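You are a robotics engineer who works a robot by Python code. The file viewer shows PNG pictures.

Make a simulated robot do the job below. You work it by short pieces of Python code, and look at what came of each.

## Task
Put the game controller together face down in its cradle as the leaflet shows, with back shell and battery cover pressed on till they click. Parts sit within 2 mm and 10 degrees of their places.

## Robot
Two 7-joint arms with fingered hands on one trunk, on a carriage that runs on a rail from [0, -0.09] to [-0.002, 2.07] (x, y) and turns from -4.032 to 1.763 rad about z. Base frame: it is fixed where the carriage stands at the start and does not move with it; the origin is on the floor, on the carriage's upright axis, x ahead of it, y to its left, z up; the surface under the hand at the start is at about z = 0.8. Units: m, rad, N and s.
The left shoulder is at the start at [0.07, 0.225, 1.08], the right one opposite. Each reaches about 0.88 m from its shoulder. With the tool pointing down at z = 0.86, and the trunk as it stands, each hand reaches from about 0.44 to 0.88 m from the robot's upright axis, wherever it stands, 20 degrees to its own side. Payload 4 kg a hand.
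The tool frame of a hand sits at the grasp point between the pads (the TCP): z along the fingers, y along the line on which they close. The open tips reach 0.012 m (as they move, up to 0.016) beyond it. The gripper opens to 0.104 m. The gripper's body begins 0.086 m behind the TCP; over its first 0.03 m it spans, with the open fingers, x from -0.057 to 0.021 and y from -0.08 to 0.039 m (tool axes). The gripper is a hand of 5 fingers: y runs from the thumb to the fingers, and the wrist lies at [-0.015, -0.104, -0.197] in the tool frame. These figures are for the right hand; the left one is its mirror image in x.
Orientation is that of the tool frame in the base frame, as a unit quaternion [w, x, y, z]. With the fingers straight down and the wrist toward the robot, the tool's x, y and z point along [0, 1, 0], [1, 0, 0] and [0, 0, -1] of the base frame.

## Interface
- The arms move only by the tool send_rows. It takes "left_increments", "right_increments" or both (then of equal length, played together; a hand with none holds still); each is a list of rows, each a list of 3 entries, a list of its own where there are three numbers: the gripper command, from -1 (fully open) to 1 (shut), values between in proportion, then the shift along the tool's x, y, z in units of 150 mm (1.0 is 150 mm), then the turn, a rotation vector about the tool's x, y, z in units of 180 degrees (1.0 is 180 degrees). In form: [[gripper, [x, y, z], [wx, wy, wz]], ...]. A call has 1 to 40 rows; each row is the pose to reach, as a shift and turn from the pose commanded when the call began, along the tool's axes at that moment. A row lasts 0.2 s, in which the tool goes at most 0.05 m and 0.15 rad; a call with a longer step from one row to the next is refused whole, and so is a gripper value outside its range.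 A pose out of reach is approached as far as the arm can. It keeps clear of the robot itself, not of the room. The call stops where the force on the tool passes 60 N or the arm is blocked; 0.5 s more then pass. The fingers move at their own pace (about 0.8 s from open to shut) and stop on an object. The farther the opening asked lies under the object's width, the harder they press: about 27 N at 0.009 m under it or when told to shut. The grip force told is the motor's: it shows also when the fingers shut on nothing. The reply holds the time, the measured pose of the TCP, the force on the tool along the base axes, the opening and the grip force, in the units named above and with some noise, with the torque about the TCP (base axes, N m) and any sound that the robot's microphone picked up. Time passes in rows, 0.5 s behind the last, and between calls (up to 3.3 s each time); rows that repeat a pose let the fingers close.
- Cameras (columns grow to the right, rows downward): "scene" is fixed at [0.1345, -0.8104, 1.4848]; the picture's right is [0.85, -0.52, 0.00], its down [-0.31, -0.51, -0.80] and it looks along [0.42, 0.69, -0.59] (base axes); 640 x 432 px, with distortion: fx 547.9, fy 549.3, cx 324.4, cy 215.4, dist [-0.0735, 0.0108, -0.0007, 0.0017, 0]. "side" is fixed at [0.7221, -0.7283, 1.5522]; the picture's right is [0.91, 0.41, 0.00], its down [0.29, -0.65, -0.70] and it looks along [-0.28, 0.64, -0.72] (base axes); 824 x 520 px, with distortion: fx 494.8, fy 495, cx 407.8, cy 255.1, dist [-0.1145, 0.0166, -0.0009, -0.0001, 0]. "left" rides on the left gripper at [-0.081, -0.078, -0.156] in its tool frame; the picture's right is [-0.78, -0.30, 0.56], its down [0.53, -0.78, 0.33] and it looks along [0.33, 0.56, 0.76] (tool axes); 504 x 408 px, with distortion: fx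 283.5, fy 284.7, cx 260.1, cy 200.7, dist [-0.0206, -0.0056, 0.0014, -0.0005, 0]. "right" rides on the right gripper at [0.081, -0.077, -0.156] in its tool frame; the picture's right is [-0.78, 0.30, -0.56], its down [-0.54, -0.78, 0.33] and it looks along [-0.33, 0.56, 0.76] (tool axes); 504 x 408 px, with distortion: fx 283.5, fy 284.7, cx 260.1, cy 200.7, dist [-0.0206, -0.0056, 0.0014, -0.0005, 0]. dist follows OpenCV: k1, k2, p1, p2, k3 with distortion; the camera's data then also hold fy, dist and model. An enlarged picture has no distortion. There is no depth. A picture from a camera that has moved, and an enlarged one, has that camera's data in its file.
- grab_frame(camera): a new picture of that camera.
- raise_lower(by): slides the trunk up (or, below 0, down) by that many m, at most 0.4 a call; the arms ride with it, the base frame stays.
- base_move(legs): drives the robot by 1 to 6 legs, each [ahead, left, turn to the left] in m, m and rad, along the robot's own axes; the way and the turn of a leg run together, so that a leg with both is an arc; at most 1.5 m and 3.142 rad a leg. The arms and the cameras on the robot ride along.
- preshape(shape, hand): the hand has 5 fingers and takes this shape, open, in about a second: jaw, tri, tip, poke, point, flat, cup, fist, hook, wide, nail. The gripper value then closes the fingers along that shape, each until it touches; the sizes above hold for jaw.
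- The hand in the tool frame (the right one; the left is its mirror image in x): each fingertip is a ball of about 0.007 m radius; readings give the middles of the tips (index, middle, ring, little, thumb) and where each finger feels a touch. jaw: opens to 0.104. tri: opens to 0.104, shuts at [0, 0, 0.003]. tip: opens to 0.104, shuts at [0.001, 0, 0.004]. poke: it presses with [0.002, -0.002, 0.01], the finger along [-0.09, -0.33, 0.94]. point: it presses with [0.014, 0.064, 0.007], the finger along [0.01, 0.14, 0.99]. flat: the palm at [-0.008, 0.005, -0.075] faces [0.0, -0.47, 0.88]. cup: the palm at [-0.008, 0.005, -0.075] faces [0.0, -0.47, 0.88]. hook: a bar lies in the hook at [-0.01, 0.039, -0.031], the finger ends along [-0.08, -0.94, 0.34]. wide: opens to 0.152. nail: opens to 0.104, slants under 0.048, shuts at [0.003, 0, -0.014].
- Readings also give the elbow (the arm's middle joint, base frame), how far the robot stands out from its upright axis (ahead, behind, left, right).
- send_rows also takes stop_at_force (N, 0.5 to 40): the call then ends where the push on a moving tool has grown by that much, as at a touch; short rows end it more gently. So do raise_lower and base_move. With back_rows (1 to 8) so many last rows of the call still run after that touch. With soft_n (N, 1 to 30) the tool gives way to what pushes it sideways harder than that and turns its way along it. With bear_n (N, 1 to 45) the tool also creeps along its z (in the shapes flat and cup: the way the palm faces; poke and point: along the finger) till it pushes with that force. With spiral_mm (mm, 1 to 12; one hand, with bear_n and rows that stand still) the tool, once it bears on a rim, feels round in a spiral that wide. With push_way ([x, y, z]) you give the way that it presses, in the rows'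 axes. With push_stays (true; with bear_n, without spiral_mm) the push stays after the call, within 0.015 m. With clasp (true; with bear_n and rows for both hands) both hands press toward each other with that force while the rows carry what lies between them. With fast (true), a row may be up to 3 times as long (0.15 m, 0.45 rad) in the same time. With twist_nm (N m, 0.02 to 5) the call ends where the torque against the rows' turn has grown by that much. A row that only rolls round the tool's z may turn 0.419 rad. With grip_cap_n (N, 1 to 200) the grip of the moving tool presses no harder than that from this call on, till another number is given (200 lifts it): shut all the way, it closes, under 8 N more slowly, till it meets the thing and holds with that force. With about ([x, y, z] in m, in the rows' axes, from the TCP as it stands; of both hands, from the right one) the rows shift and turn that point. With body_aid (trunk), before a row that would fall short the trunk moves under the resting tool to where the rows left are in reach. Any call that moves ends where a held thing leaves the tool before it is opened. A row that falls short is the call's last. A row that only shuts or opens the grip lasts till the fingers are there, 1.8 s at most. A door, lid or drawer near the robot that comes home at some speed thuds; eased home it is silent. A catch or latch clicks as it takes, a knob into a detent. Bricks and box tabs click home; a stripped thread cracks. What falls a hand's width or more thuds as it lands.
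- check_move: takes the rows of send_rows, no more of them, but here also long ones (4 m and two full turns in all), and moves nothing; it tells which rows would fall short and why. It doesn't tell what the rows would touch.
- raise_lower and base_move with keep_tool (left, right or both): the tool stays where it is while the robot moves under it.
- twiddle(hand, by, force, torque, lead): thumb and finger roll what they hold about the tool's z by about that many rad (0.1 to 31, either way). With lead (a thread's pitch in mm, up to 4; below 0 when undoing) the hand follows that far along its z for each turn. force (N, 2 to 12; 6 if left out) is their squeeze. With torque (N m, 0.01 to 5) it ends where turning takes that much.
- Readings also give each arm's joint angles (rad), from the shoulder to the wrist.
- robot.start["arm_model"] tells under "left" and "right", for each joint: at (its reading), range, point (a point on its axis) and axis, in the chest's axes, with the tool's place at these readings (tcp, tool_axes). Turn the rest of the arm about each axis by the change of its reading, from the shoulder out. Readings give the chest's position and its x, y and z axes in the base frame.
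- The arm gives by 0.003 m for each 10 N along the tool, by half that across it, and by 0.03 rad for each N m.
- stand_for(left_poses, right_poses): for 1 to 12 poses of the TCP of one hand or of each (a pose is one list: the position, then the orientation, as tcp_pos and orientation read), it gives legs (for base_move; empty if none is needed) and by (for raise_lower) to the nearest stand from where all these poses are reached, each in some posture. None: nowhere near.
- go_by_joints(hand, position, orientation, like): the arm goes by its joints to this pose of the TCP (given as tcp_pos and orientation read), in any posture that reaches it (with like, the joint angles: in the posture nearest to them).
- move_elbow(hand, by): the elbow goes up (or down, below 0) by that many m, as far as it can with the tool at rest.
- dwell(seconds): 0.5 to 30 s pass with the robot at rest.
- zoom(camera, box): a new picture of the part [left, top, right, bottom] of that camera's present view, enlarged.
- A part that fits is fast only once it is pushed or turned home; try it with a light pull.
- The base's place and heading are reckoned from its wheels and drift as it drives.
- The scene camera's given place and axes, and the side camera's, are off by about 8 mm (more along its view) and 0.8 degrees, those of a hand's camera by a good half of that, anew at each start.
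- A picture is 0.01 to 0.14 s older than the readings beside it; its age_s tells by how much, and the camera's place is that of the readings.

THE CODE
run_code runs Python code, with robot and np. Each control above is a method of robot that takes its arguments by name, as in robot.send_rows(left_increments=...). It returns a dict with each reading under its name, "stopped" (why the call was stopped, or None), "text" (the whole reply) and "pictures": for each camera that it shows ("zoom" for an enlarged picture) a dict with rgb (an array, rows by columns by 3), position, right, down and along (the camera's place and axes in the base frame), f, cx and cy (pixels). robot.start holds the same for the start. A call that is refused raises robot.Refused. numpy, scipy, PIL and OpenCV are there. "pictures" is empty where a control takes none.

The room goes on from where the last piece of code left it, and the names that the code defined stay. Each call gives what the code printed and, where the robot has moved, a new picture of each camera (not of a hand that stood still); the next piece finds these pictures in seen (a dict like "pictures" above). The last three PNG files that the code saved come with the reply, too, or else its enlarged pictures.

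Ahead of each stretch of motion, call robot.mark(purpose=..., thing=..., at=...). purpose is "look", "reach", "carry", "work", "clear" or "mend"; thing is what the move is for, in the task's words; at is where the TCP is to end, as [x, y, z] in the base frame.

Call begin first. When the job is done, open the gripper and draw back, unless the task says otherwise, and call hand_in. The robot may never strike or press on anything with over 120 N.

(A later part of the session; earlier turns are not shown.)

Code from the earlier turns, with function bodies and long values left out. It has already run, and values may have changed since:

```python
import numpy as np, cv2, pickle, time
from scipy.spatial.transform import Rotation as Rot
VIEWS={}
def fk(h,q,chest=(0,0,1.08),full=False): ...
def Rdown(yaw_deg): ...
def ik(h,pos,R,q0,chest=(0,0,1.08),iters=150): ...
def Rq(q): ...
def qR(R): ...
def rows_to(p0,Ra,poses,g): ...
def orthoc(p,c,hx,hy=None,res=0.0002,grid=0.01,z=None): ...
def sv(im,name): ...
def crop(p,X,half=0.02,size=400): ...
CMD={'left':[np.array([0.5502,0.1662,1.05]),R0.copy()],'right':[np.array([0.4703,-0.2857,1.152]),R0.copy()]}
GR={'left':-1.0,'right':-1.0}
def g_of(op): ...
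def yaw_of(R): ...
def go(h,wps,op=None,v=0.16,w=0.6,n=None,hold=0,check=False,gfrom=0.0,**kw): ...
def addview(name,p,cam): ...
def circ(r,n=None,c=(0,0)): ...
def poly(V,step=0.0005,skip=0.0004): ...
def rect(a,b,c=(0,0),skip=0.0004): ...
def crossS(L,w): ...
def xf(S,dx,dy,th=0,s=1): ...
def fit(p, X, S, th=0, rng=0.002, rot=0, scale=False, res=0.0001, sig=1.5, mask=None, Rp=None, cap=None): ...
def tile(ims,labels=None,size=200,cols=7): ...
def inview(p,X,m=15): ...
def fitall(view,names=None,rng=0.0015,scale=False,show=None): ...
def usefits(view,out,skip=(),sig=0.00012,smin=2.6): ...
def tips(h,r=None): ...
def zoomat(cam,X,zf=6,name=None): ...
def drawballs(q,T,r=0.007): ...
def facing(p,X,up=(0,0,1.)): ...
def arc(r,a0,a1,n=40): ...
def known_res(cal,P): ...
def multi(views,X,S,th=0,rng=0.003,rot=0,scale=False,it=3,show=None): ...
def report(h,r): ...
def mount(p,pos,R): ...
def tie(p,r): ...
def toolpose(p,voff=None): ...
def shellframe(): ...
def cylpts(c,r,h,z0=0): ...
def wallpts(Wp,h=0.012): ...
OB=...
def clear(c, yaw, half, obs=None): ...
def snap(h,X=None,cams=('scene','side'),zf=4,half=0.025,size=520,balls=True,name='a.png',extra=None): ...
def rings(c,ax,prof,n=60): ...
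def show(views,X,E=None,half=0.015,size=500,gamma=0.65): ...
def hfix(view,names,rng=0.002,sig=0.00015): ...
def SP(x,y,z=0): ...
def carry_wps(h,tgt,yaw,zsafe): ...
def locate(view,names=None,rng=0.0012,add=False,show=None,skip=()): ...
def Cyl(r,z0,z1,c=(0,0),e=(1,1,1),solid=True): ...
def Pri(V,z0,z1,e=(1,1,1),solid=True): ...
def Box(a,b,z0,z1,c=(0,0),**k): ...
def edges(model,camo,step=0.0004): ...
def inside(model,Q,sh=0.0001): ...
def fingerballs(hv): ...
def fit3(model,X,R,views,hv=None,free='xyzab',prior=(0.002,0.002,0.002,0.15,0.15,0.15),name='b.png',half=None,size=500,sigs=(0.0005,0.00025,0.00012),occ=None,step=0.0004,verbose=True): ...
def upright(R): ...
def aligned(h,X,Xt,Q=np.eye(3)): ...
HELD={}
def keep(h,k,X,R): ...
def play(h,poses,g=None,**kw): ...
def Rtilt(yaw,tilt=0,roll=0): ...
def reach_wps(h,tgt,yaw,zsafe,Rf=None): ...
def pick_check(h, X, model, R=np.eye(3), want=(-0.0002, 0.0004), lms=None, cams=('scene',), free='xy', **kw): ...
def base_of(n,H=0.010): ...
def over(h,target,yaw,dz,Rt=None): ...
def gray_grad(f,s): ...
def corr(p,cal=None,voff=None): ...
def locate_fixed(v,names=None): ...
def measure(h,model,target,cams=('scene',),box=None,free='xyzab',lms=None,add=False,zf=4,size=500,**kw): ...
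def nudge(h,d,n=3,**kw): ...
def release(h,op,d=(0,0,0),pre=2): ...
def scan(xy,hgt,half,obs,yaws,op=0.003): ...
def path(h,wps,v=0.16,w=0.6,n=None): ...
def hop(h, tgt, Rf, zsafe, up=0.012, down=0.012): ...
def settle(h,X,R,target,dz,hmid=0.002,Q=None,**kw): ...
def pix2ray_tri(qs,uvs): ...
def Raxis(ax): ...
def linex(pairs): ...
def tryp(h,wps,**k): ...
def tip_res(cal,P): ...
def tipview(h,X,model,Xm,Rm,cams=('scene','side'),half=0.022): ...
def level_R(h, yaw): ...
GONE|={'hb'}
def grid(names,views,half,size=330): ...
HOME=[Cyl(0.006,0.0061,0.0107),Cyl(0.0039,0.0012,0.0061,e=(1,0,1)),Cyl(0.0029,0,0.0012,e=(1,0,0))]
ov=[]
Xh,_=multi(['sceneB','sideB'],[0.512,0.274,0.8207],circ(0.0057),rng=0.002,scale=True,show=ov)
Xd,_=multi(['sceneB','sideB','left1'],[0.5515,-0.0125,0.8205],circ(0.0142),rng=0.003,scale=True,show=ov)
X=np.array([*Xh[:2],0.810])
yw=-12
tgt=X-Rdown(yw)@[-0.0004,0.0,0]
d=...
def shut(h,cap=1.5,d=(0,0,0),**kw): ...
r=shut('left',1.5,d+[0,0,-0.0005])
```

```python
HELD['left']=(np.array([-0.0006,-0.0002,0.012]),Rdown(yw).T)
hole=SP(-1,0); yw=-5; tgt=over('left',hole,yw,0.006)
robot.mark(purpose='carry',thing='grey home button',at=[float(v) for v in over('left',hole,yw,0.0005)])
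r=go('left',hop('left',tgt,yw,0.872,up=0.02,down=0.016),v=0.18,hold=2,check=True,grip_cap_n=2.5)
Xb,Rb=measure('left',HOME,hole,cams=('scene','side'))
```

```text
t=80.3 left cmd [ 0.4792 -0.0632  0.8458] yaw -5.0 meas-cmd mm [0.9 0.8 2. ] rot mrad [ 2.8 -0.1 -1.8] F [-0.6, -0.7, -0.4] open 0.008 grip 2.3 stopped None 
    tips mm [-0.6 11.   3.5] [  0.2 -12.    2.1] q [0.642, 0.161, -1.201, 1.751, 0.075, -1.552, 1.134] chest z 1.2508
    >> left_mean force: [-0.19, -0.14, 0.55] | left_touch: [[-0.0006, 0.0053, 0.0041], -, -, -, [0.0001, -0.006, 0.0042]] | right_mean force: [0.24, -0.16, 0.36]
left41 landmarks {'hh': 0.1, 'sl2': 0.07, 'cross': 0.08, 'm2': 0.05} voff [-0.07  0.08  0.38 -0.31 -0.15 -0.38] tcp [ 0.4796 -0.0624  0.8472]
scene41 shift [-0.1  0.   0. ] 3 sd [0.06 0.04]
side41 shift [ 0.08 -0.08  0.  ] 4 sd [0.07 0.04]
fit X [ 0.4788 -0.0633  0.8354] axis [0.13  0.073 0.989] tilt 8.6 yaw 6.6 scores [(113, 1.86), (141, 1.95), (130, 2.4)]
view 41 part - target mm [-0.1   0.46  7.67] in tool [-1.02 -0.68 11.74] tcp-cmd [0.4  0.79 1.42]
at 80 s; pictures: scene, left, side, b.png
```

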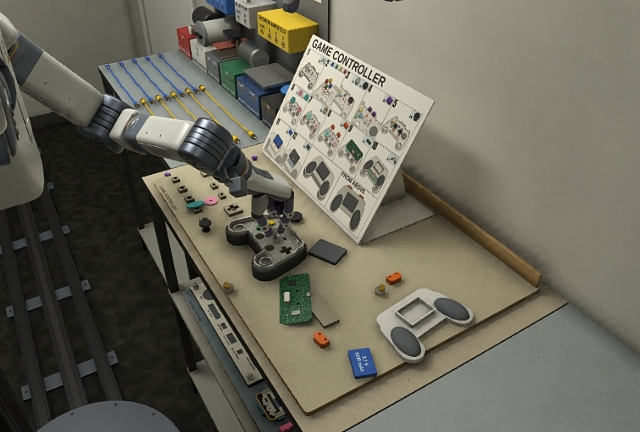

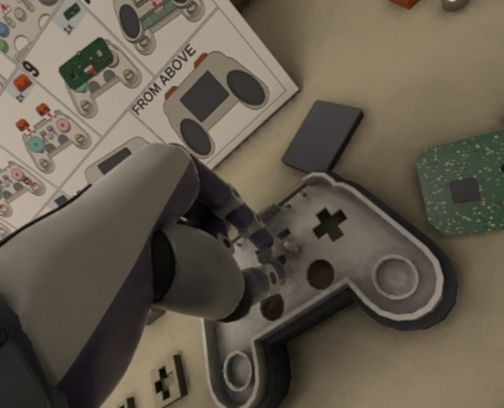

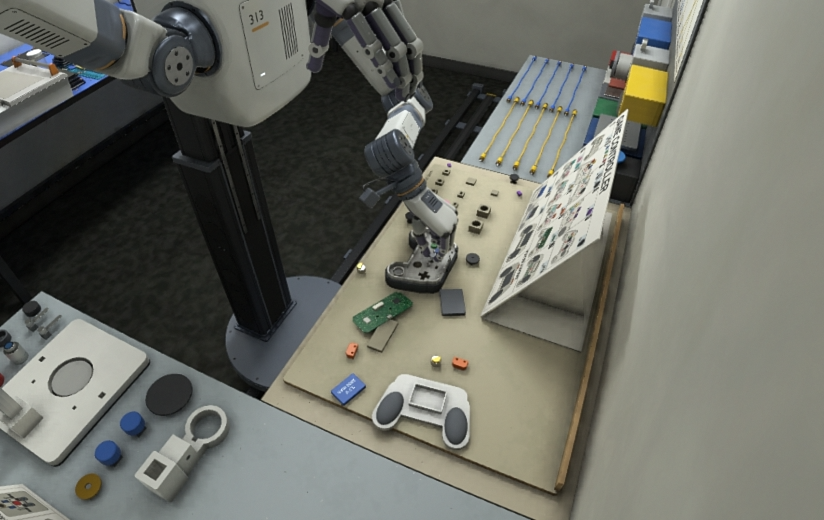

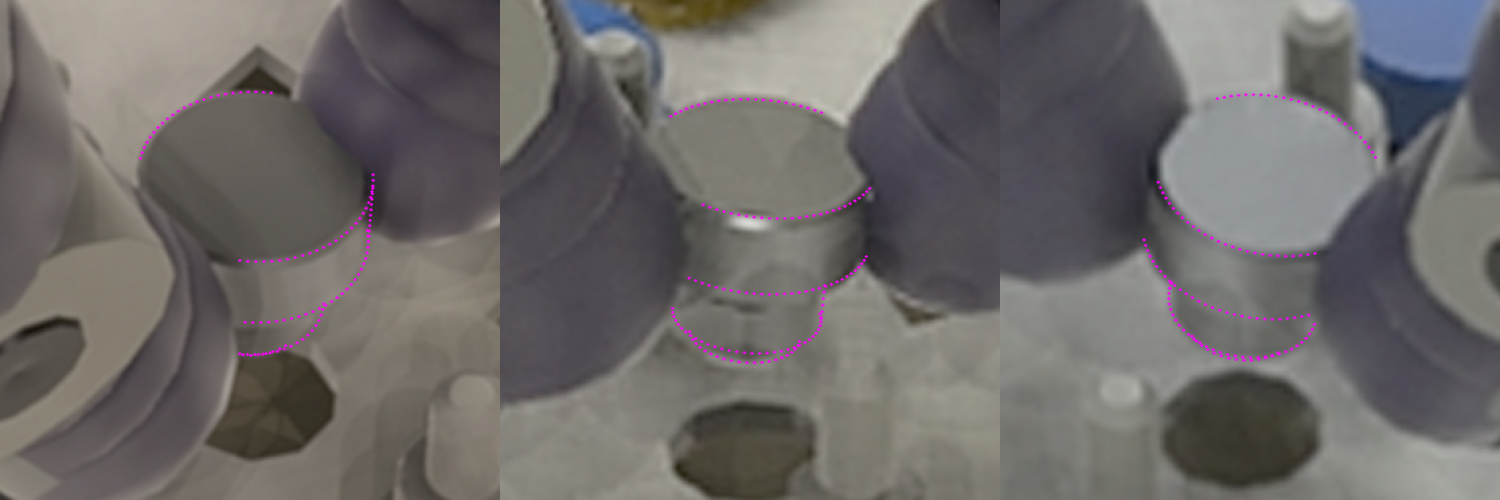

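```python
def part_rot(Q,f): return Rot.from_rotvec(Rot.from_matrix(Q).as_rotvec()*f).as_matrix()
r=settle('left',Xb,Rb,hole,0.0025,Q=part_rot(upright(Rb),0.8))
Xb,Rb=measure('left',HOME,hole,cams=('scene','side'))
```

```text
t=81.9 left cmd [ 0.4781 -0.0643  0.8405] yaw -5.2 meas-cmd mm [-1.3 -1.6  1.6] rot mrad [-2.3  4.4 -2. ] F [0.4, 0.0, 0.2] open 0.008 grip 2.4 stopped None 
    tips mm [-0.6 11.   3.5] [  0.2 -12.    2.1] q [0.632, 0.145, -1.272, 1.745, -0.059, -1.564, 1.168] chest z 1.2508
    >> left_touch: [[-0.0013, 0.0053, 0.004], -, -, -, [-0.0011, -0.0082, 0.005]]
left42 landmarks {'sl2': 0.13, 'cross': 0.05, 'm2': 0.06} voff [-0.06  0.08  0.35  0.42  0.46  0.03] tcp [ 0.4775 -0.0651  0.842 ]
scene42 shift [0. 0. 0.] 3 sd [0.14 0.09]
side42 shift [ 0.04 -0.06  0.  ] 2 sd [0.04 0.04]
fit X [ 0.4779 -0.0652  0.8299] axis [0.023 0.026 0.999] tilt 2.0 yaw 6.8 scores [(114, 2.23), (137, 1.93), (123, 2.94)]
view 42 part - target mm [-0.99 -1.39  2.16] in tool [-0.81 -0.73 12.01] tcp-cmd [-0.65 -0.82  1.42]
at 82 s; pictures: scene, left, side, b.png
```

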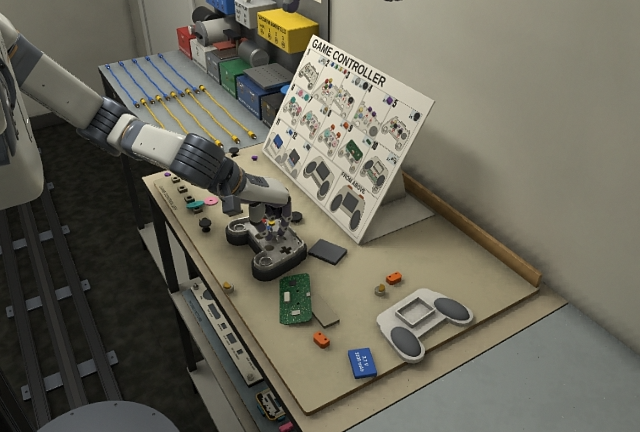

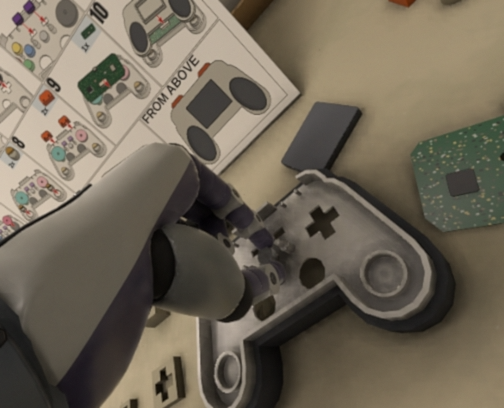

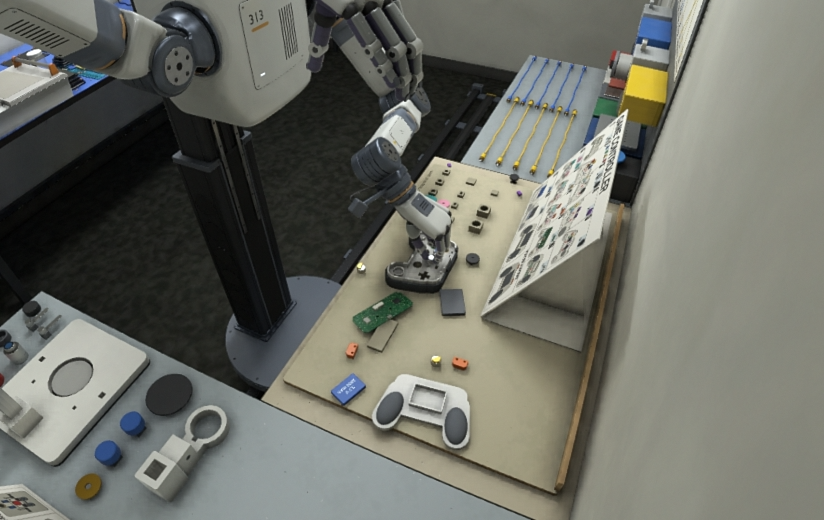

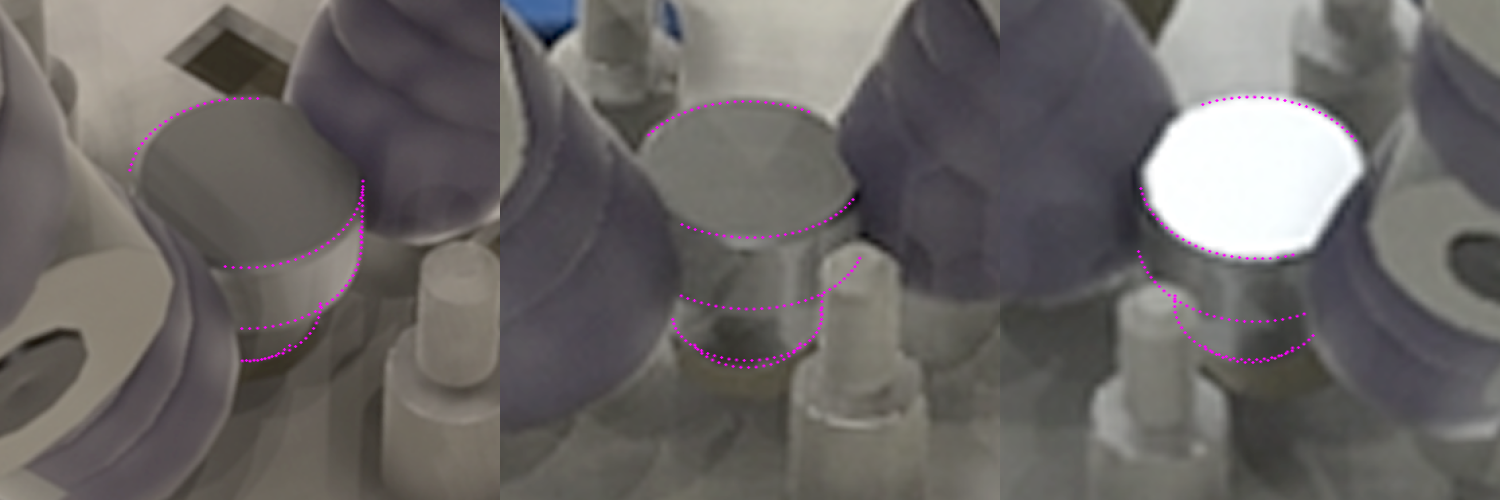

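```python
r=nudge('left',(0.8,1.15,-0.3))
Xb,Rb=measure('left',HOME,hole,cams=('scene','side'))
```

```text
t=82.7 left cmd [ 0.4789 -0.0631  0.8402] yaw -5.2 meas-cmd mm [-0.8 -0.2  1.2] rot mrad [-2.3  4.4 -2. ] F [-0.4, -0.5, 1.8] open 0.0081 grip 2.6 stopped None 
    tips mm [-0.6 11.   3.5] [ -1.2 -11.8   2.6] q [0.632, 0.152, -1.271, 1.749, -0.059, -1.56, 1.166] chest z 1.2508
    >> left_touch: [[-0.0007, 0.006, 0.0039], -, -, -, [-0.002, -0.0093, 0.0073]]
left43 landmarks {'sl2': 0.07, 'cross': 0.06} voff [-0.02  0.01  0.1  -0.17  0.04  0.03] tcp [ 0.478  -0.0632  0.8413]
scene43 shift [0.1 0.1 0. ] 3 sd [0.1  0.07]
side43 shift [0.08 0.   0.  ] 3 sd [0.09 0.01]
fit X [ 0.4783 -0.0638  0.8298] axis [0.011 0.04  0.999] tilt 2.4 yaw 6.8 scores [(109, 2.13), (132, 2.11), (126, 3.06)]
view 43 part - target mm [-0.65 -0.06  2.09] in tool [-1.35 -0.74 11.39] tcp-cmd [-0.98 -0.03  1.06]
at 83 s; pictures: scene, side, b.png
```

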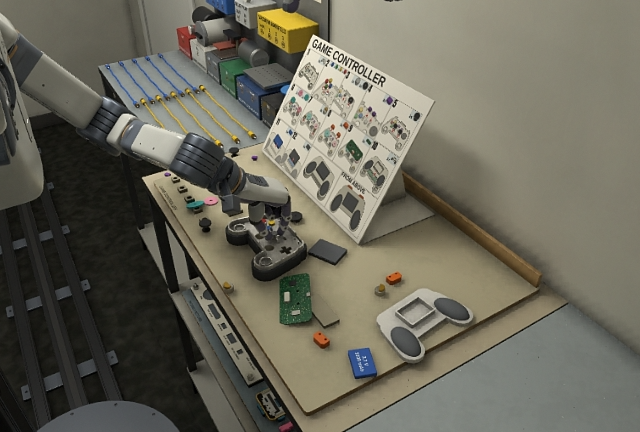

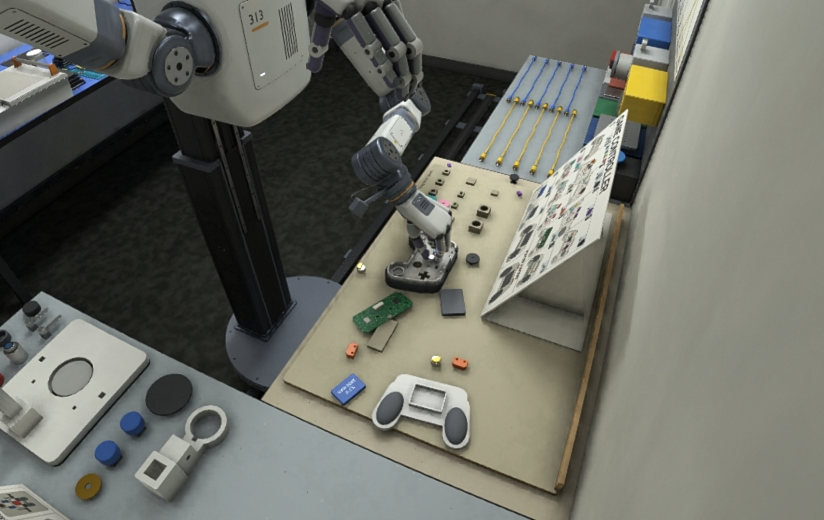

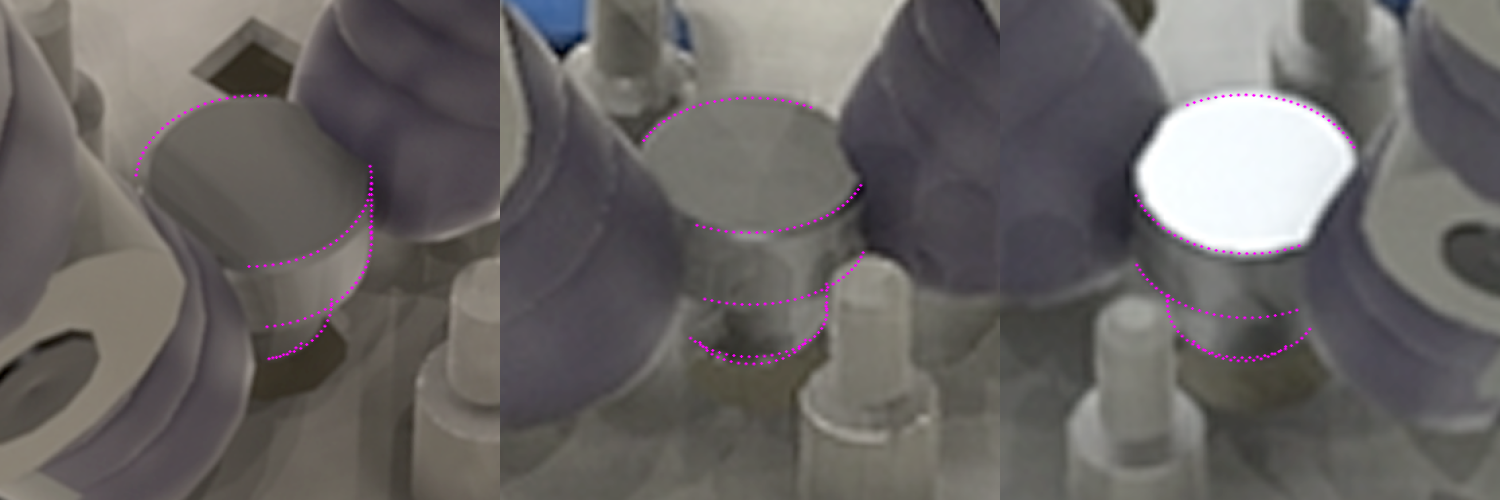

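```python
r=nudge('left',(0.45,-0.3,0.8))
Xb,Rb=measure('left',HOME,hole,cams=('scene','side'))
```

```text
t=83.4 left cmd [ 0.4794 -0.0634  0.841 ] yaw -5.2 meas-cmd mm [0.1 1.1 1.5] rot mrad [-0.9  5.7 -1.8] F [-0.5, -0.1, 0.6] open 0.008 grip 2.4 stopped None 
    tips mm [-0.6 11.   3.5] [ -1.2 -11.8   2.6] q [0.634, 0.152, -1.269, 1.747, -0.056, -1.56, 1.164] chest z 1.2508
    >> left_touch: [[-0.0008, 0.0062, 0.004], -, -, -, [-0.0007, -0.0073, 0.0046]]
left44 landmarks {'sl2': 0.11, 'cross': 0.06, 'm2': 0.02} voff [-0.03  0.04  0.17 -0.39 -0.31 -0.28] tcp [ 0.479  -0.0627  0.8419]
scene44 shift [0.1 0.1 0. ] 3 sd [0.1  0.07]
side44 shift [0.03 0.1  0.  ] 3 sd [0.04 0.  ]
fit X [ 0.4795 -0.0632  0.8301] axis [0.023 0.033 0.999] tilt 2.3 yaw 6.8 scores [(108, 2.28), (131, 2.13), (124, 3.14)]
view 44 part - target mm [0.57 0.58 2.31] in tool [-1.26 -0.58 11.75] tcp-cmd [-0.38  0.77  0.82]
at 83 s; pictures: scene, side, b.png
```

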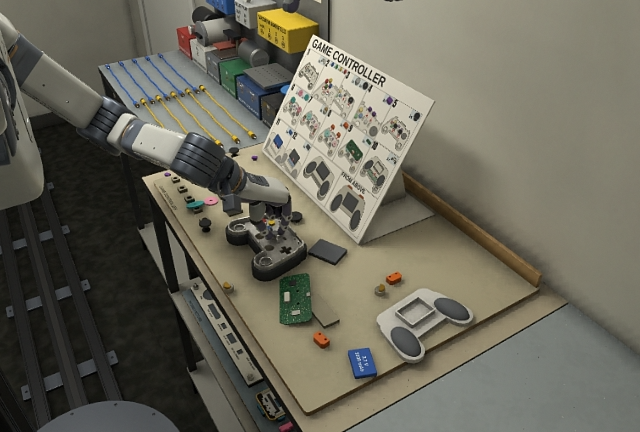

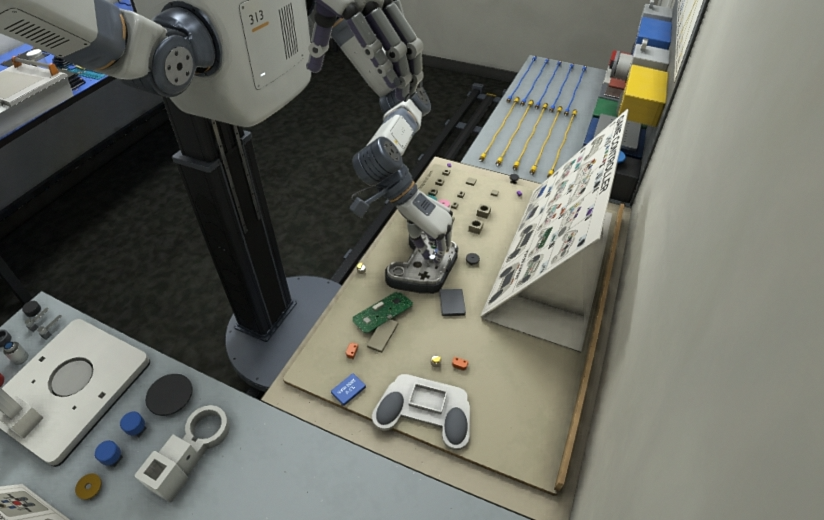

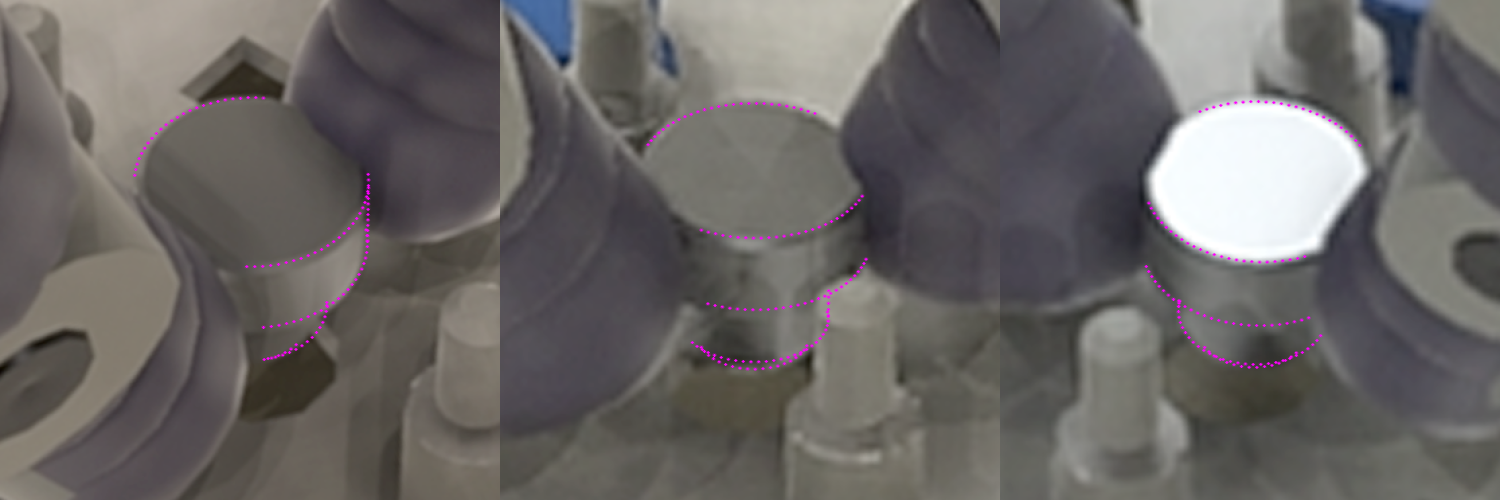

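```python
r=nudge('left',(-0.55,-0.6,0.0))
Xb,Rb=measure('left',HOME,hole,cams=('scene','side'))
e=(Xb+Rb[:,2]*0.002-hole)[:2]*1e3
if np.linalg.norm(e)<0.5:
    r=release('left',0.0155,(0,0,0),pre=0); k=snap('left',X=hole+[0,0,0.004],half=0.02,balls=False)
```

```text
t=84.1 left cmd [ 0.4788 -0.064   0.841 ] yaw -5.2 meas-cmd mm [-0.4  0.5  0.6] rot mrad [-3.8  3.  -2.1] F [1.0, 0.6, 2.2] open 0.008 grip 2.3 stopped None 
    tips mm [-0.6 11.   3.5] [ -0.4 -11.7   3.1] q [0.632, 0.148, -1.271, 1.745, -0.059, -1.56, 1.166] chest z 1.2508
    >> left_touch: [[-0.0006, 0.006, 0.0042], -, -, -, [-0.0012, -0.0082, 0.0065]]
left45 landmarks {'sl2': 0.04, 'cross': 0.07} voff [-0.07 -0.    0.12  0.46 -0.15  0.25] tcp [ 0.4787 -0.0635  0.8417]
scene45 shift [0. 0. 0.] 3 sd [0.14 0.11]
side45 shift [0.05 0.04 0.  ] 2 sd [0.05 0.04]
fit X [ 0.4792 -0.0636  0.8299] axis [0.043 0.023 0.999] tilt 2.8 yaw 6.8 scores [(112, 2.24), (133, 1.95), (120, 3.21)]
view 45 part - target mm [0.31 0.15 2.17] in tool [-0.83 -0.59 11.7 ] tcp-cmd [-0.14  0.5   0.61]
t=85.1 left cmd [ 0.4788 -0.064   0.841 ] yaw -5.2 meas-cmd mm [-0.6  0.3  0.4] rot mrad [-2.3  4.4 -2. ] F [0.6, -0.4, 2.1] open 0.0171 grip 0.1 stopped None 
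    tips mm [-0.8 14.8  3.8] [  0.4 -13.7   2.4] q [0.632, 0.148, -1.271, 1.745, -0.059, -1.56, 1.166] chest z 1.2508
    >> left_mean force: [0.58, 0.15, 2.23] | left_touch: [-, -, -, -, [-0.0029, -0.0156, 0.0119]] | right_mean force: [-0.12, -0.15, -0.11]
snap 46 tcp [ 0.4781 -0.0636  0.8412]
at 85 s; pictures: scene, left, side, b.png, a.png
```

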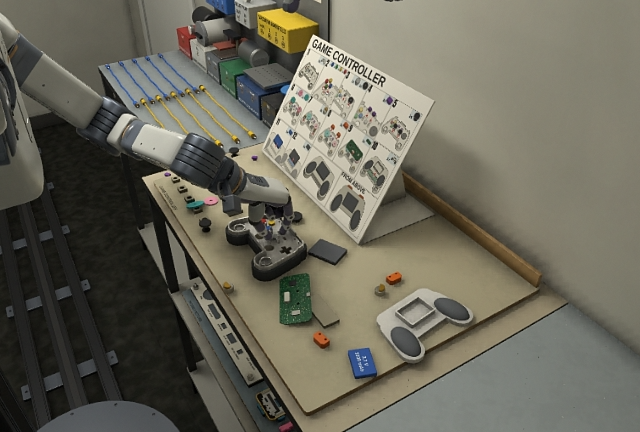

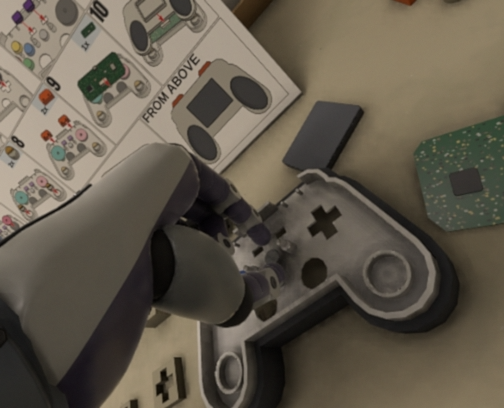

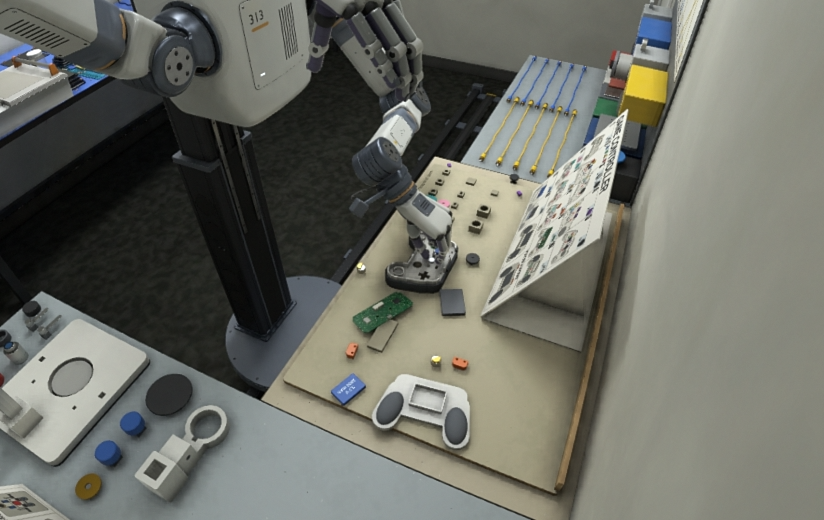

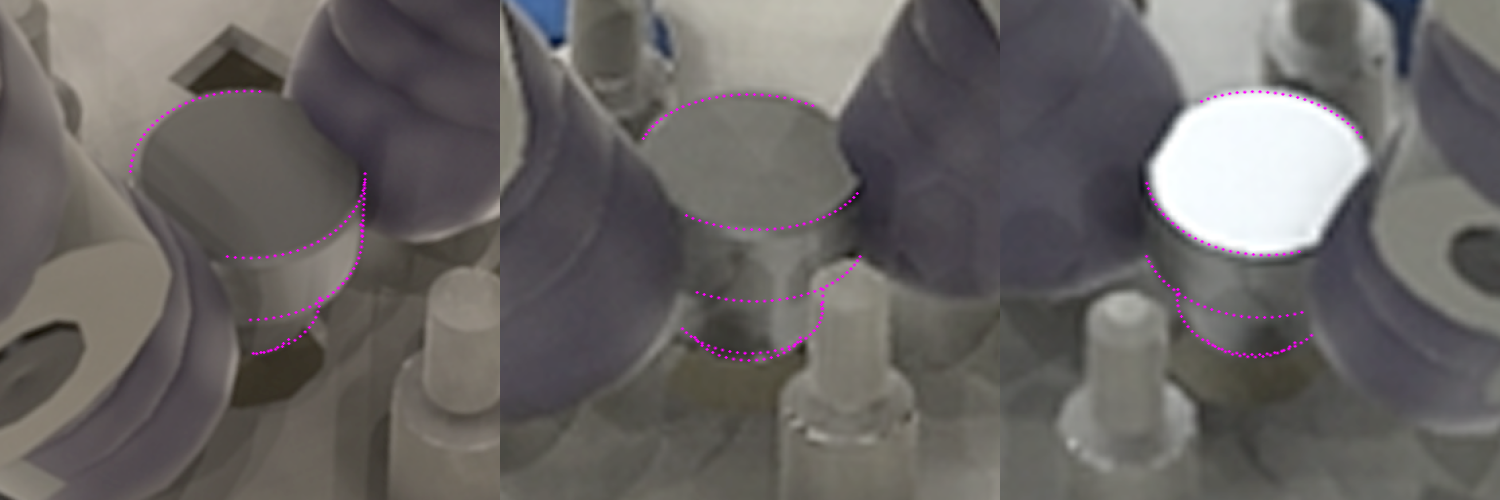

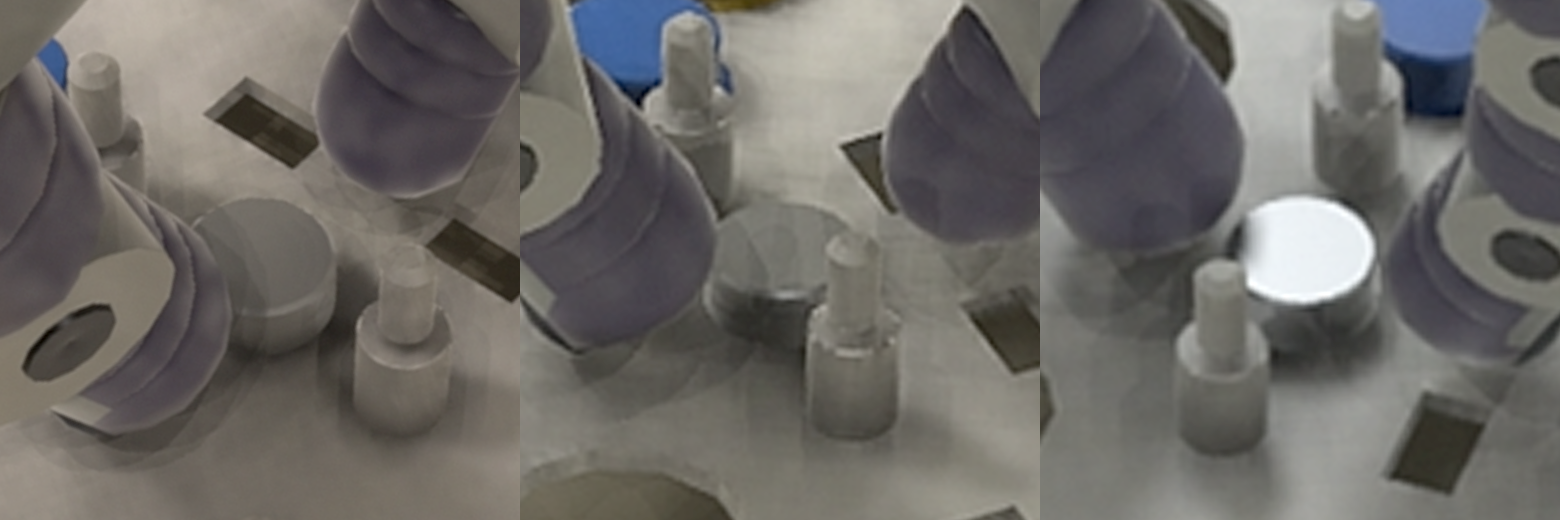

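```python
GONE|={'hh'}; OB['home']=cylpts((-0.001,0),0.006,0.005)
Xd0=np.array([*Xd[:2],0.810])
cands=[v for v in VIEWS if VIEWS[v]['rgb'].shape[0]>0 and inview(VIEWS[v],Xd0+[0,0,0.005],60)]
print([(v,round(np.degrees(np.arcsin((corr(VIEWS[v])['position']-Xd0)[2]/np.linalg.norm(corr(VIEWS[v])['position']-Xd0))))) for v in cands])
def DPAD(L=0.0228,w=0.0078,z1=0.006): return [Cyl(0.0145,z1,0.0107),Box(L,w,0.0006,z1,e=(1,0,1)),Box(w,L,0.0006,z1,e=(1,0,1)),Cyl(0.0018,0.0107,0.0132,e=(0,1,1))]
sv(show(['sceneB','sideB','scene0'],Xd0+[0,0,0.005],None,0.018,560,0.45),'a.png')
def Rz(d): return Rot.from_euler('z',d,degrees=True).as_matrix()
for y0 in range(0,90,15):
    fit3(DPAD(),Xd0,Rz(y0),['sceneB','sideB'],free='xyzc',prior=(0.0005,0.0005,0.0005,1,1,0.3),name=None,sigs=(0.0004,0.0002))
```

```text
[('scene0', 37), ('side0', 45), ('left1', 59), ('left2', 36), ('left10', 49), ('scene10', 37), ('side10', 45), ('left11', 45), ('scene11', 37), ('left12', 45), ('scene12', 37), ('left13', 45), ('scene13', 37), ('left14', 45), ('scene14', 37), ('side14', 45), ('scene15', 37), ('side16', 45), ('left17', 48), ('scene17', 37), ('side17', 45), ('left18', 48), ('scene18', 37), ('side18', 45), ('left19', 47), ('scene19', 37), ('side19', 45), ('scene20', 37), ('side20', 45), ('left23', 45), ('scene23', 37), ('left24', 44), ('scene24', 37), ('scene25', 37), ('side25', 45), ('sceneB', 37), ('sideB', 45), ('leftB', 47), ('leftBx', 47), ('left35', 53), ('scene35', 37), ('side35', 45), ('left36', 53), ('scene36', 37), ('side36', 45), ('left37', 53), ('scene37', 37), ('side37', 45), ('scene38', 37), ('side38', 45), ('left41', 44), ('scene41', 37), ('side41', 45), ('left42', 39), ('scene42', 37), ('side42', 45), ('left43', 39), ('scene43', 37), ('side43', 45), ('left44', 39), ('scene44', 37),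 ('side44', 45), ('left45', 39), ('scene45', 37), ('side45', 45), ('scene46', 37), ('side46', 45)]
fit X [ 0.5509 -0.0127  0.8101] axis [0. 0. 1.] tilt 0.0 yaw 2.5 scores [(501, 2.99), (465, 2.7)]
fit X [ 0.5509 -0.0127  0.8101] axis [0. 0. 1.] tilt 0.0 yaw 3.2 scores [(504, 2.98), (462, 2.68)]
fit X [ 0.5509 -0.0127  0.8101] axis [0. 0. 1.] tilt 0.0 yaw 32.2 scores [(502, 2.85), (468, 2.59)]
fit X [ 0.5509 -0.0127  0.8101] axis [0. 0. 1.] tilt 0.0 yaw 45.3 scores [(494, 2.83), (479, 2.56)]
fit X [ 0.5509 -0.0127  0.8101] axis [0. 0. 1.] tilt 0.0 yaw 59.3 scores [(496, 2.84), (482, 2.56)]
fit X [ 0.5509 -0.0127  0.8101] axis [0. 0. 1.] tilt 0.0 yaw 83.0 scores [(496, 2.94), (473, 2.64)]
at 85 s; pictures: a.png
```

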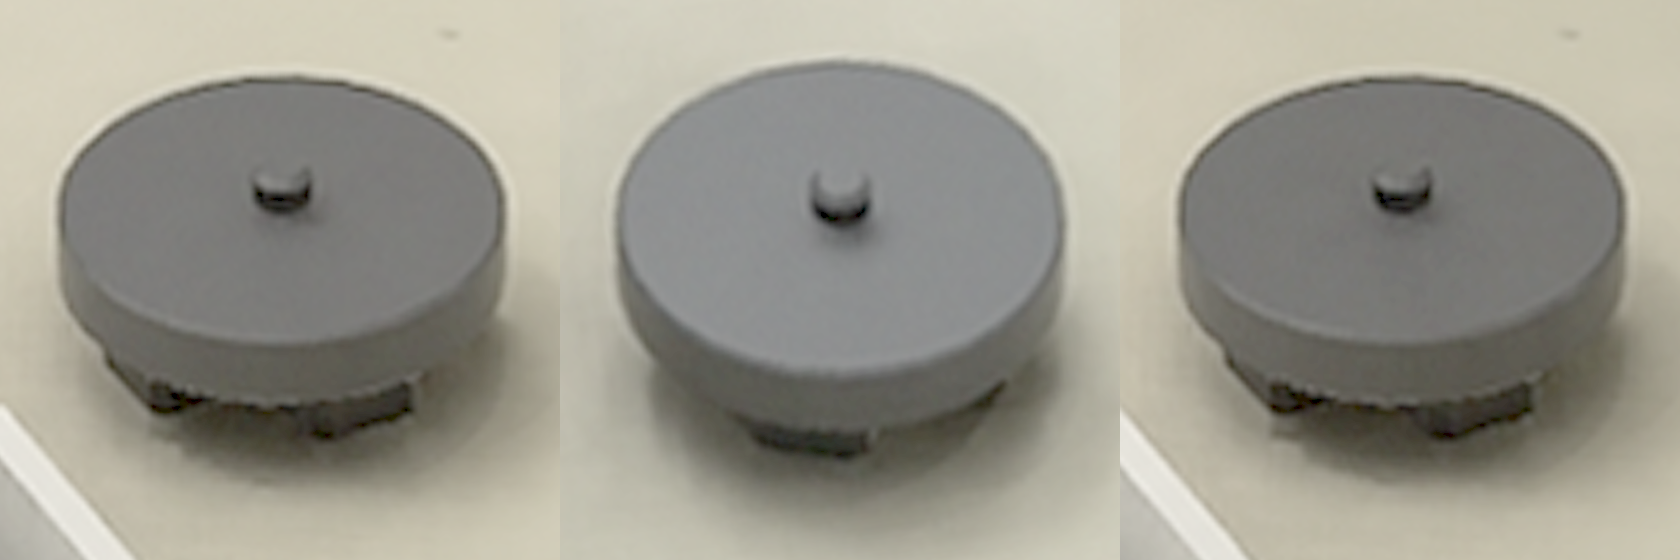

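```python
def DPAD(L=0.0228,w=0.0078,z0=0.001): return [Cyl(0.0145,0.0061,0.0107),Box(L,w,z0,0.0061,e=(1,0,1)),Box(w,L,z0,0.0061,e=(1,0,1)),Box(L-0.002,w-0.002,0,z0,e=(1,0,0)),Box(w-0.002,L-0.002,0,z0,e=(1,0,0)),Cyl(0.0019,0.0107,0.0128,e=(0,0,1))]
DP=DPAD()
Xdp,Rdp=fit3(DP,Xd0,Rz(2),['sceneB','sideB'],free='xyzc',prior=(0.0005,0.0005,0.0005,1,1,0.3),name='a.png',sigs=(0.0004,0.0002,0.00012),size=750)
print('dpad'); scan((0,-0.042),0.0085,0.020,OB,range(-40,50,10))
```

```text
fit X [ 0.5509 -0.0128  0.81  ] axis [0. 0. 1.] tilt 0.0 yaw 2.5 scores [(487, 2.88), (442, 2.54)]
dpad
   -40 -4.2 idx-wallR | open -5.9 idx-wallR
   -30 -1.8 idx-wallR | open -3.8 idx-wallR
   -20 -0.3 idx-wallR | open -2.5 idx-wallR
   -10 0.1 idx-wallR | open -2.2 idx-wallR
   0 0.3 idx-pin-39 | open -1.9 idx-pin-39
   10 0.1 idx-pin-39 | open -2.2 idx-pin-39
   20 1.9 idx-pin-39 | open 0.3 idx-pin-39
   30 3.5 idx-pin-25 | open 1.1 idx-pin-25
   40 4.3 idx-pin-25 | open 2.2 idx-pin-25
at 85 s; pictures: a.png
```

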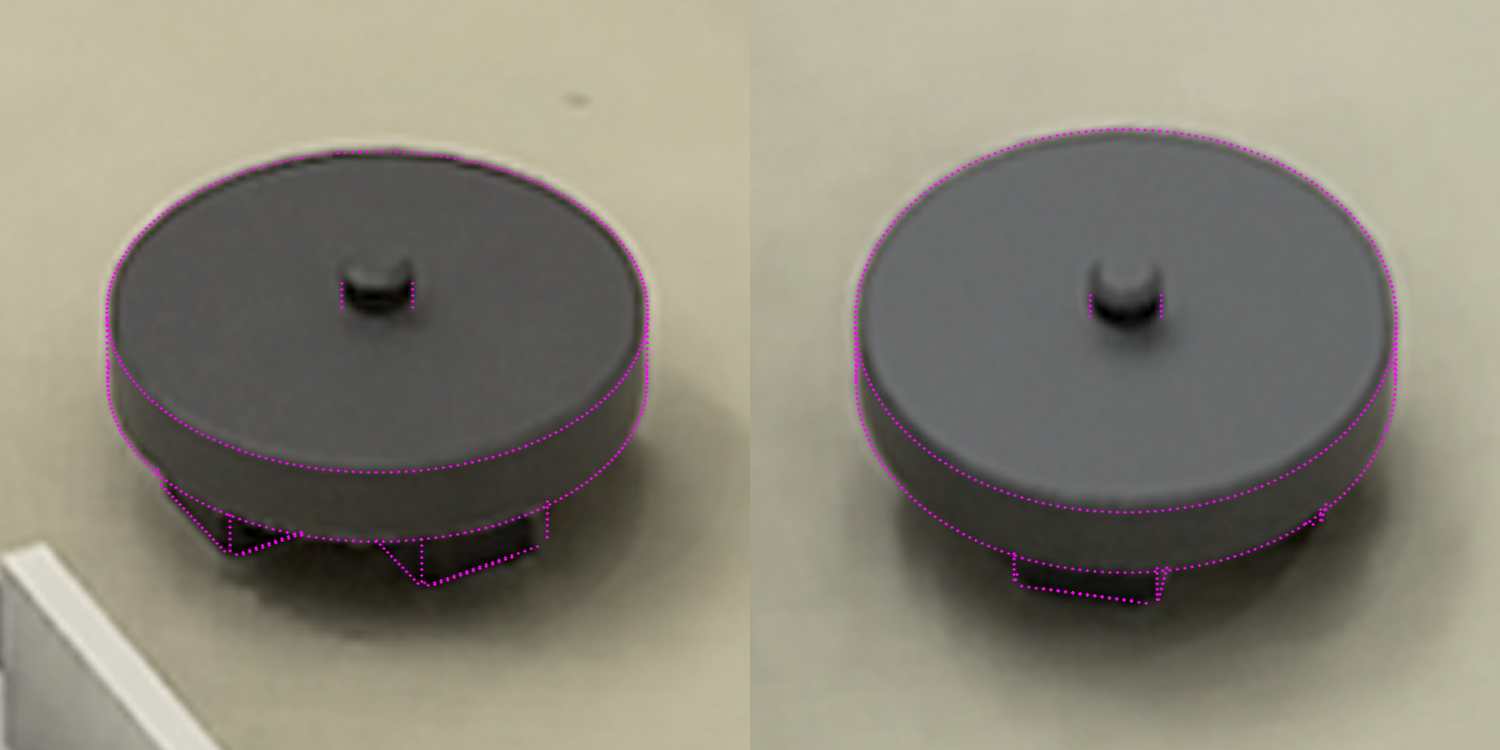

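```python
X=Xdp.copy(); X[2]=0.810; Rd=Rz(1.8); yw=-61.2; tgt=X-Rdown(yw)@[-0.0004,0.0,0]; tgt[2]=0.8226
robot.mark(purpose='reach',thing='d-pad',at=[float(v) for v in tgt])
r=go('left',hop('left',tgt,yw,0.868,up=0.02,down=0.022),op=0.038,gfrom=0.25,v=0.18,hold=2,check=True)
if r: d=pick_check('left',X,DP,R=Rd,want=(-0.0004,-0.0002),cams=('scene',),half=0.032)
```

```text
t=88.4 left cmd [ 0.5513 -0.0126  0.8226] yaw -61.2 meas-cmd mm [-0.7 -0.   0.8] rot mrad [2.9 4.9 4.8] F [-0.1, 0.2, 0.8] open 0.0368 grip 0.1 stopped None 
    tips mm [ 0.  26.2  3.4] [  0.4 -27.    2.6] q [0.901, 0.407, -1.281, 1.461, 1.033, -0.855, -0.103] chest z 1.25
    >> left_mean force: [0.26, -0.26, 0.05] | right_mean force: [-0.43, 0.02, 0.06]
fit X [ 0.5504 -0.0124  0.81  ] axis [0. 0. 1.] tilt 0.0 yaw 1.8 scores [(395, 2.13)]
view 47 part in tool mm [ 0.14 -0.17 13.34] seen-known [-0.55  0.37  0.  ] tcp [ 0.5503 -0.0126  0.8233] shift mm [0.48 0.24 0.  ]
at 88 s; pictures: scene, left, side, a.png
```

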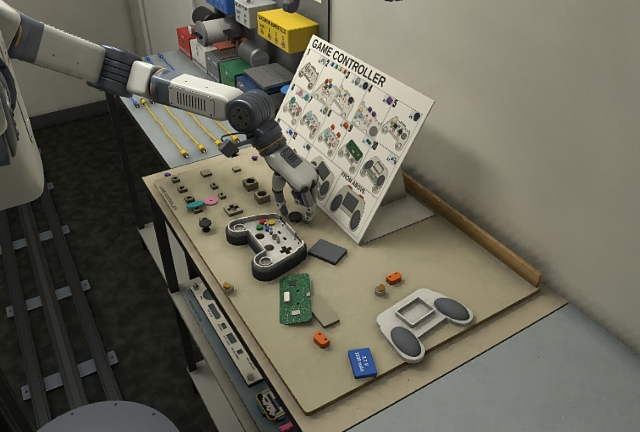

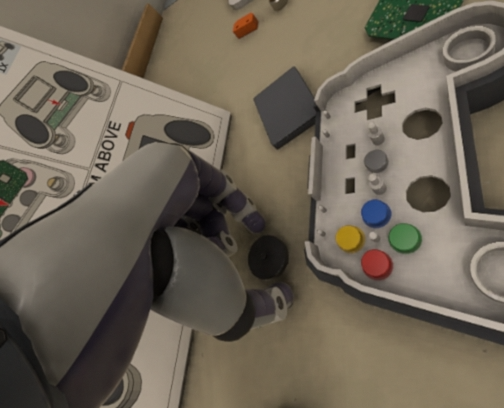

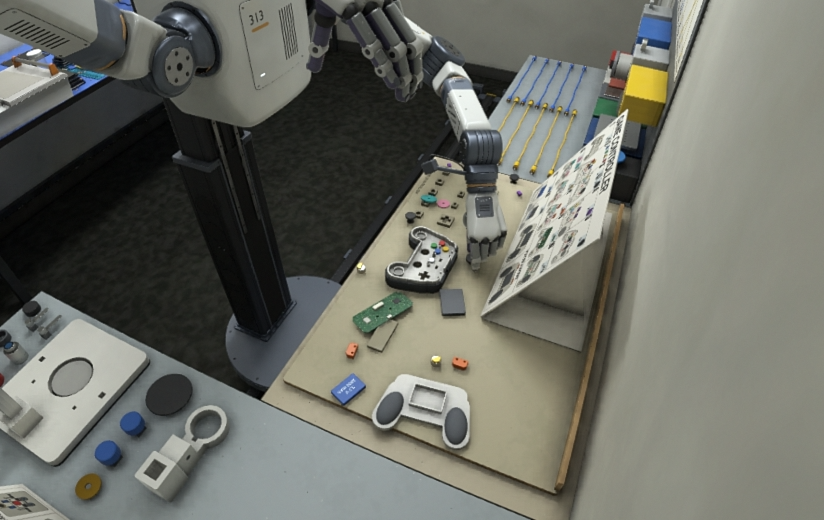

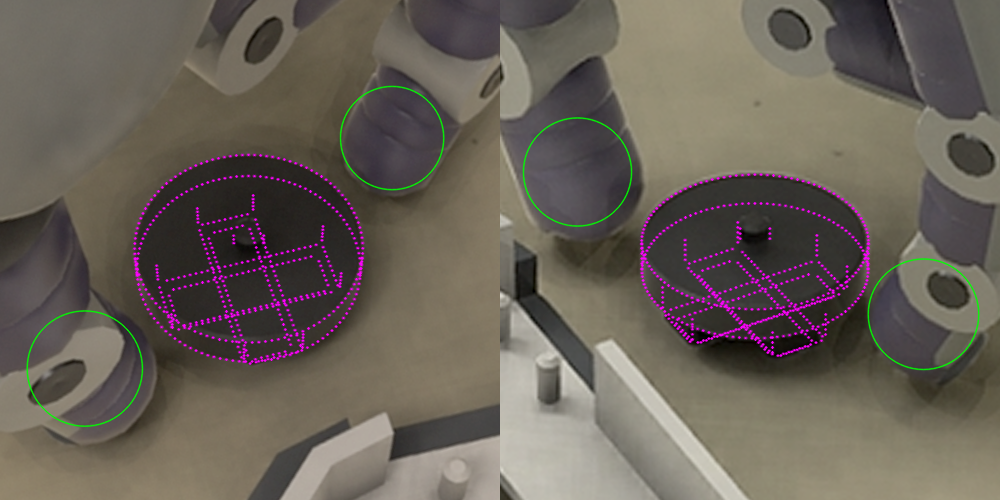

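```python
r=shut('left',2,d+[0,0,-0.0004])
k=snap('left',X=X+[0,0,0.006],half=0.028,balls=False,cams=('scene',),size=600)
```

```text
t=89.9 left cmd [ 0.5517 -0.0123  0.8222] yaw -61.2 meas-cmd mm [ 0.4 -0.5  0.9] rot mrad [0.9 4.4 4.8] F [-0.2, -0.3, 0.7] open 0.027 grip 2.2 stopped None 
    tips mm [ 0.  21.3  4.4] [ -0.4 -20.    3.3] q [0.902, 0.405, -1.281, 1.456, 1.035, -0.853, -0.108] chest z 1.25
    >> left_mean force: [-0.13, -0.11, 0.23] | left_touch: [[-0.0009, 0.0148, 0.0042], -, -, -, [-0.0001, -0.014, 0.0033]] | right_mean force: [0.12, -0.11, -0.24]
snap 48 tcp [ 0.552  -0.0129  0.823 ]
at 90 s; pictures: scene, left, side, a.png
```

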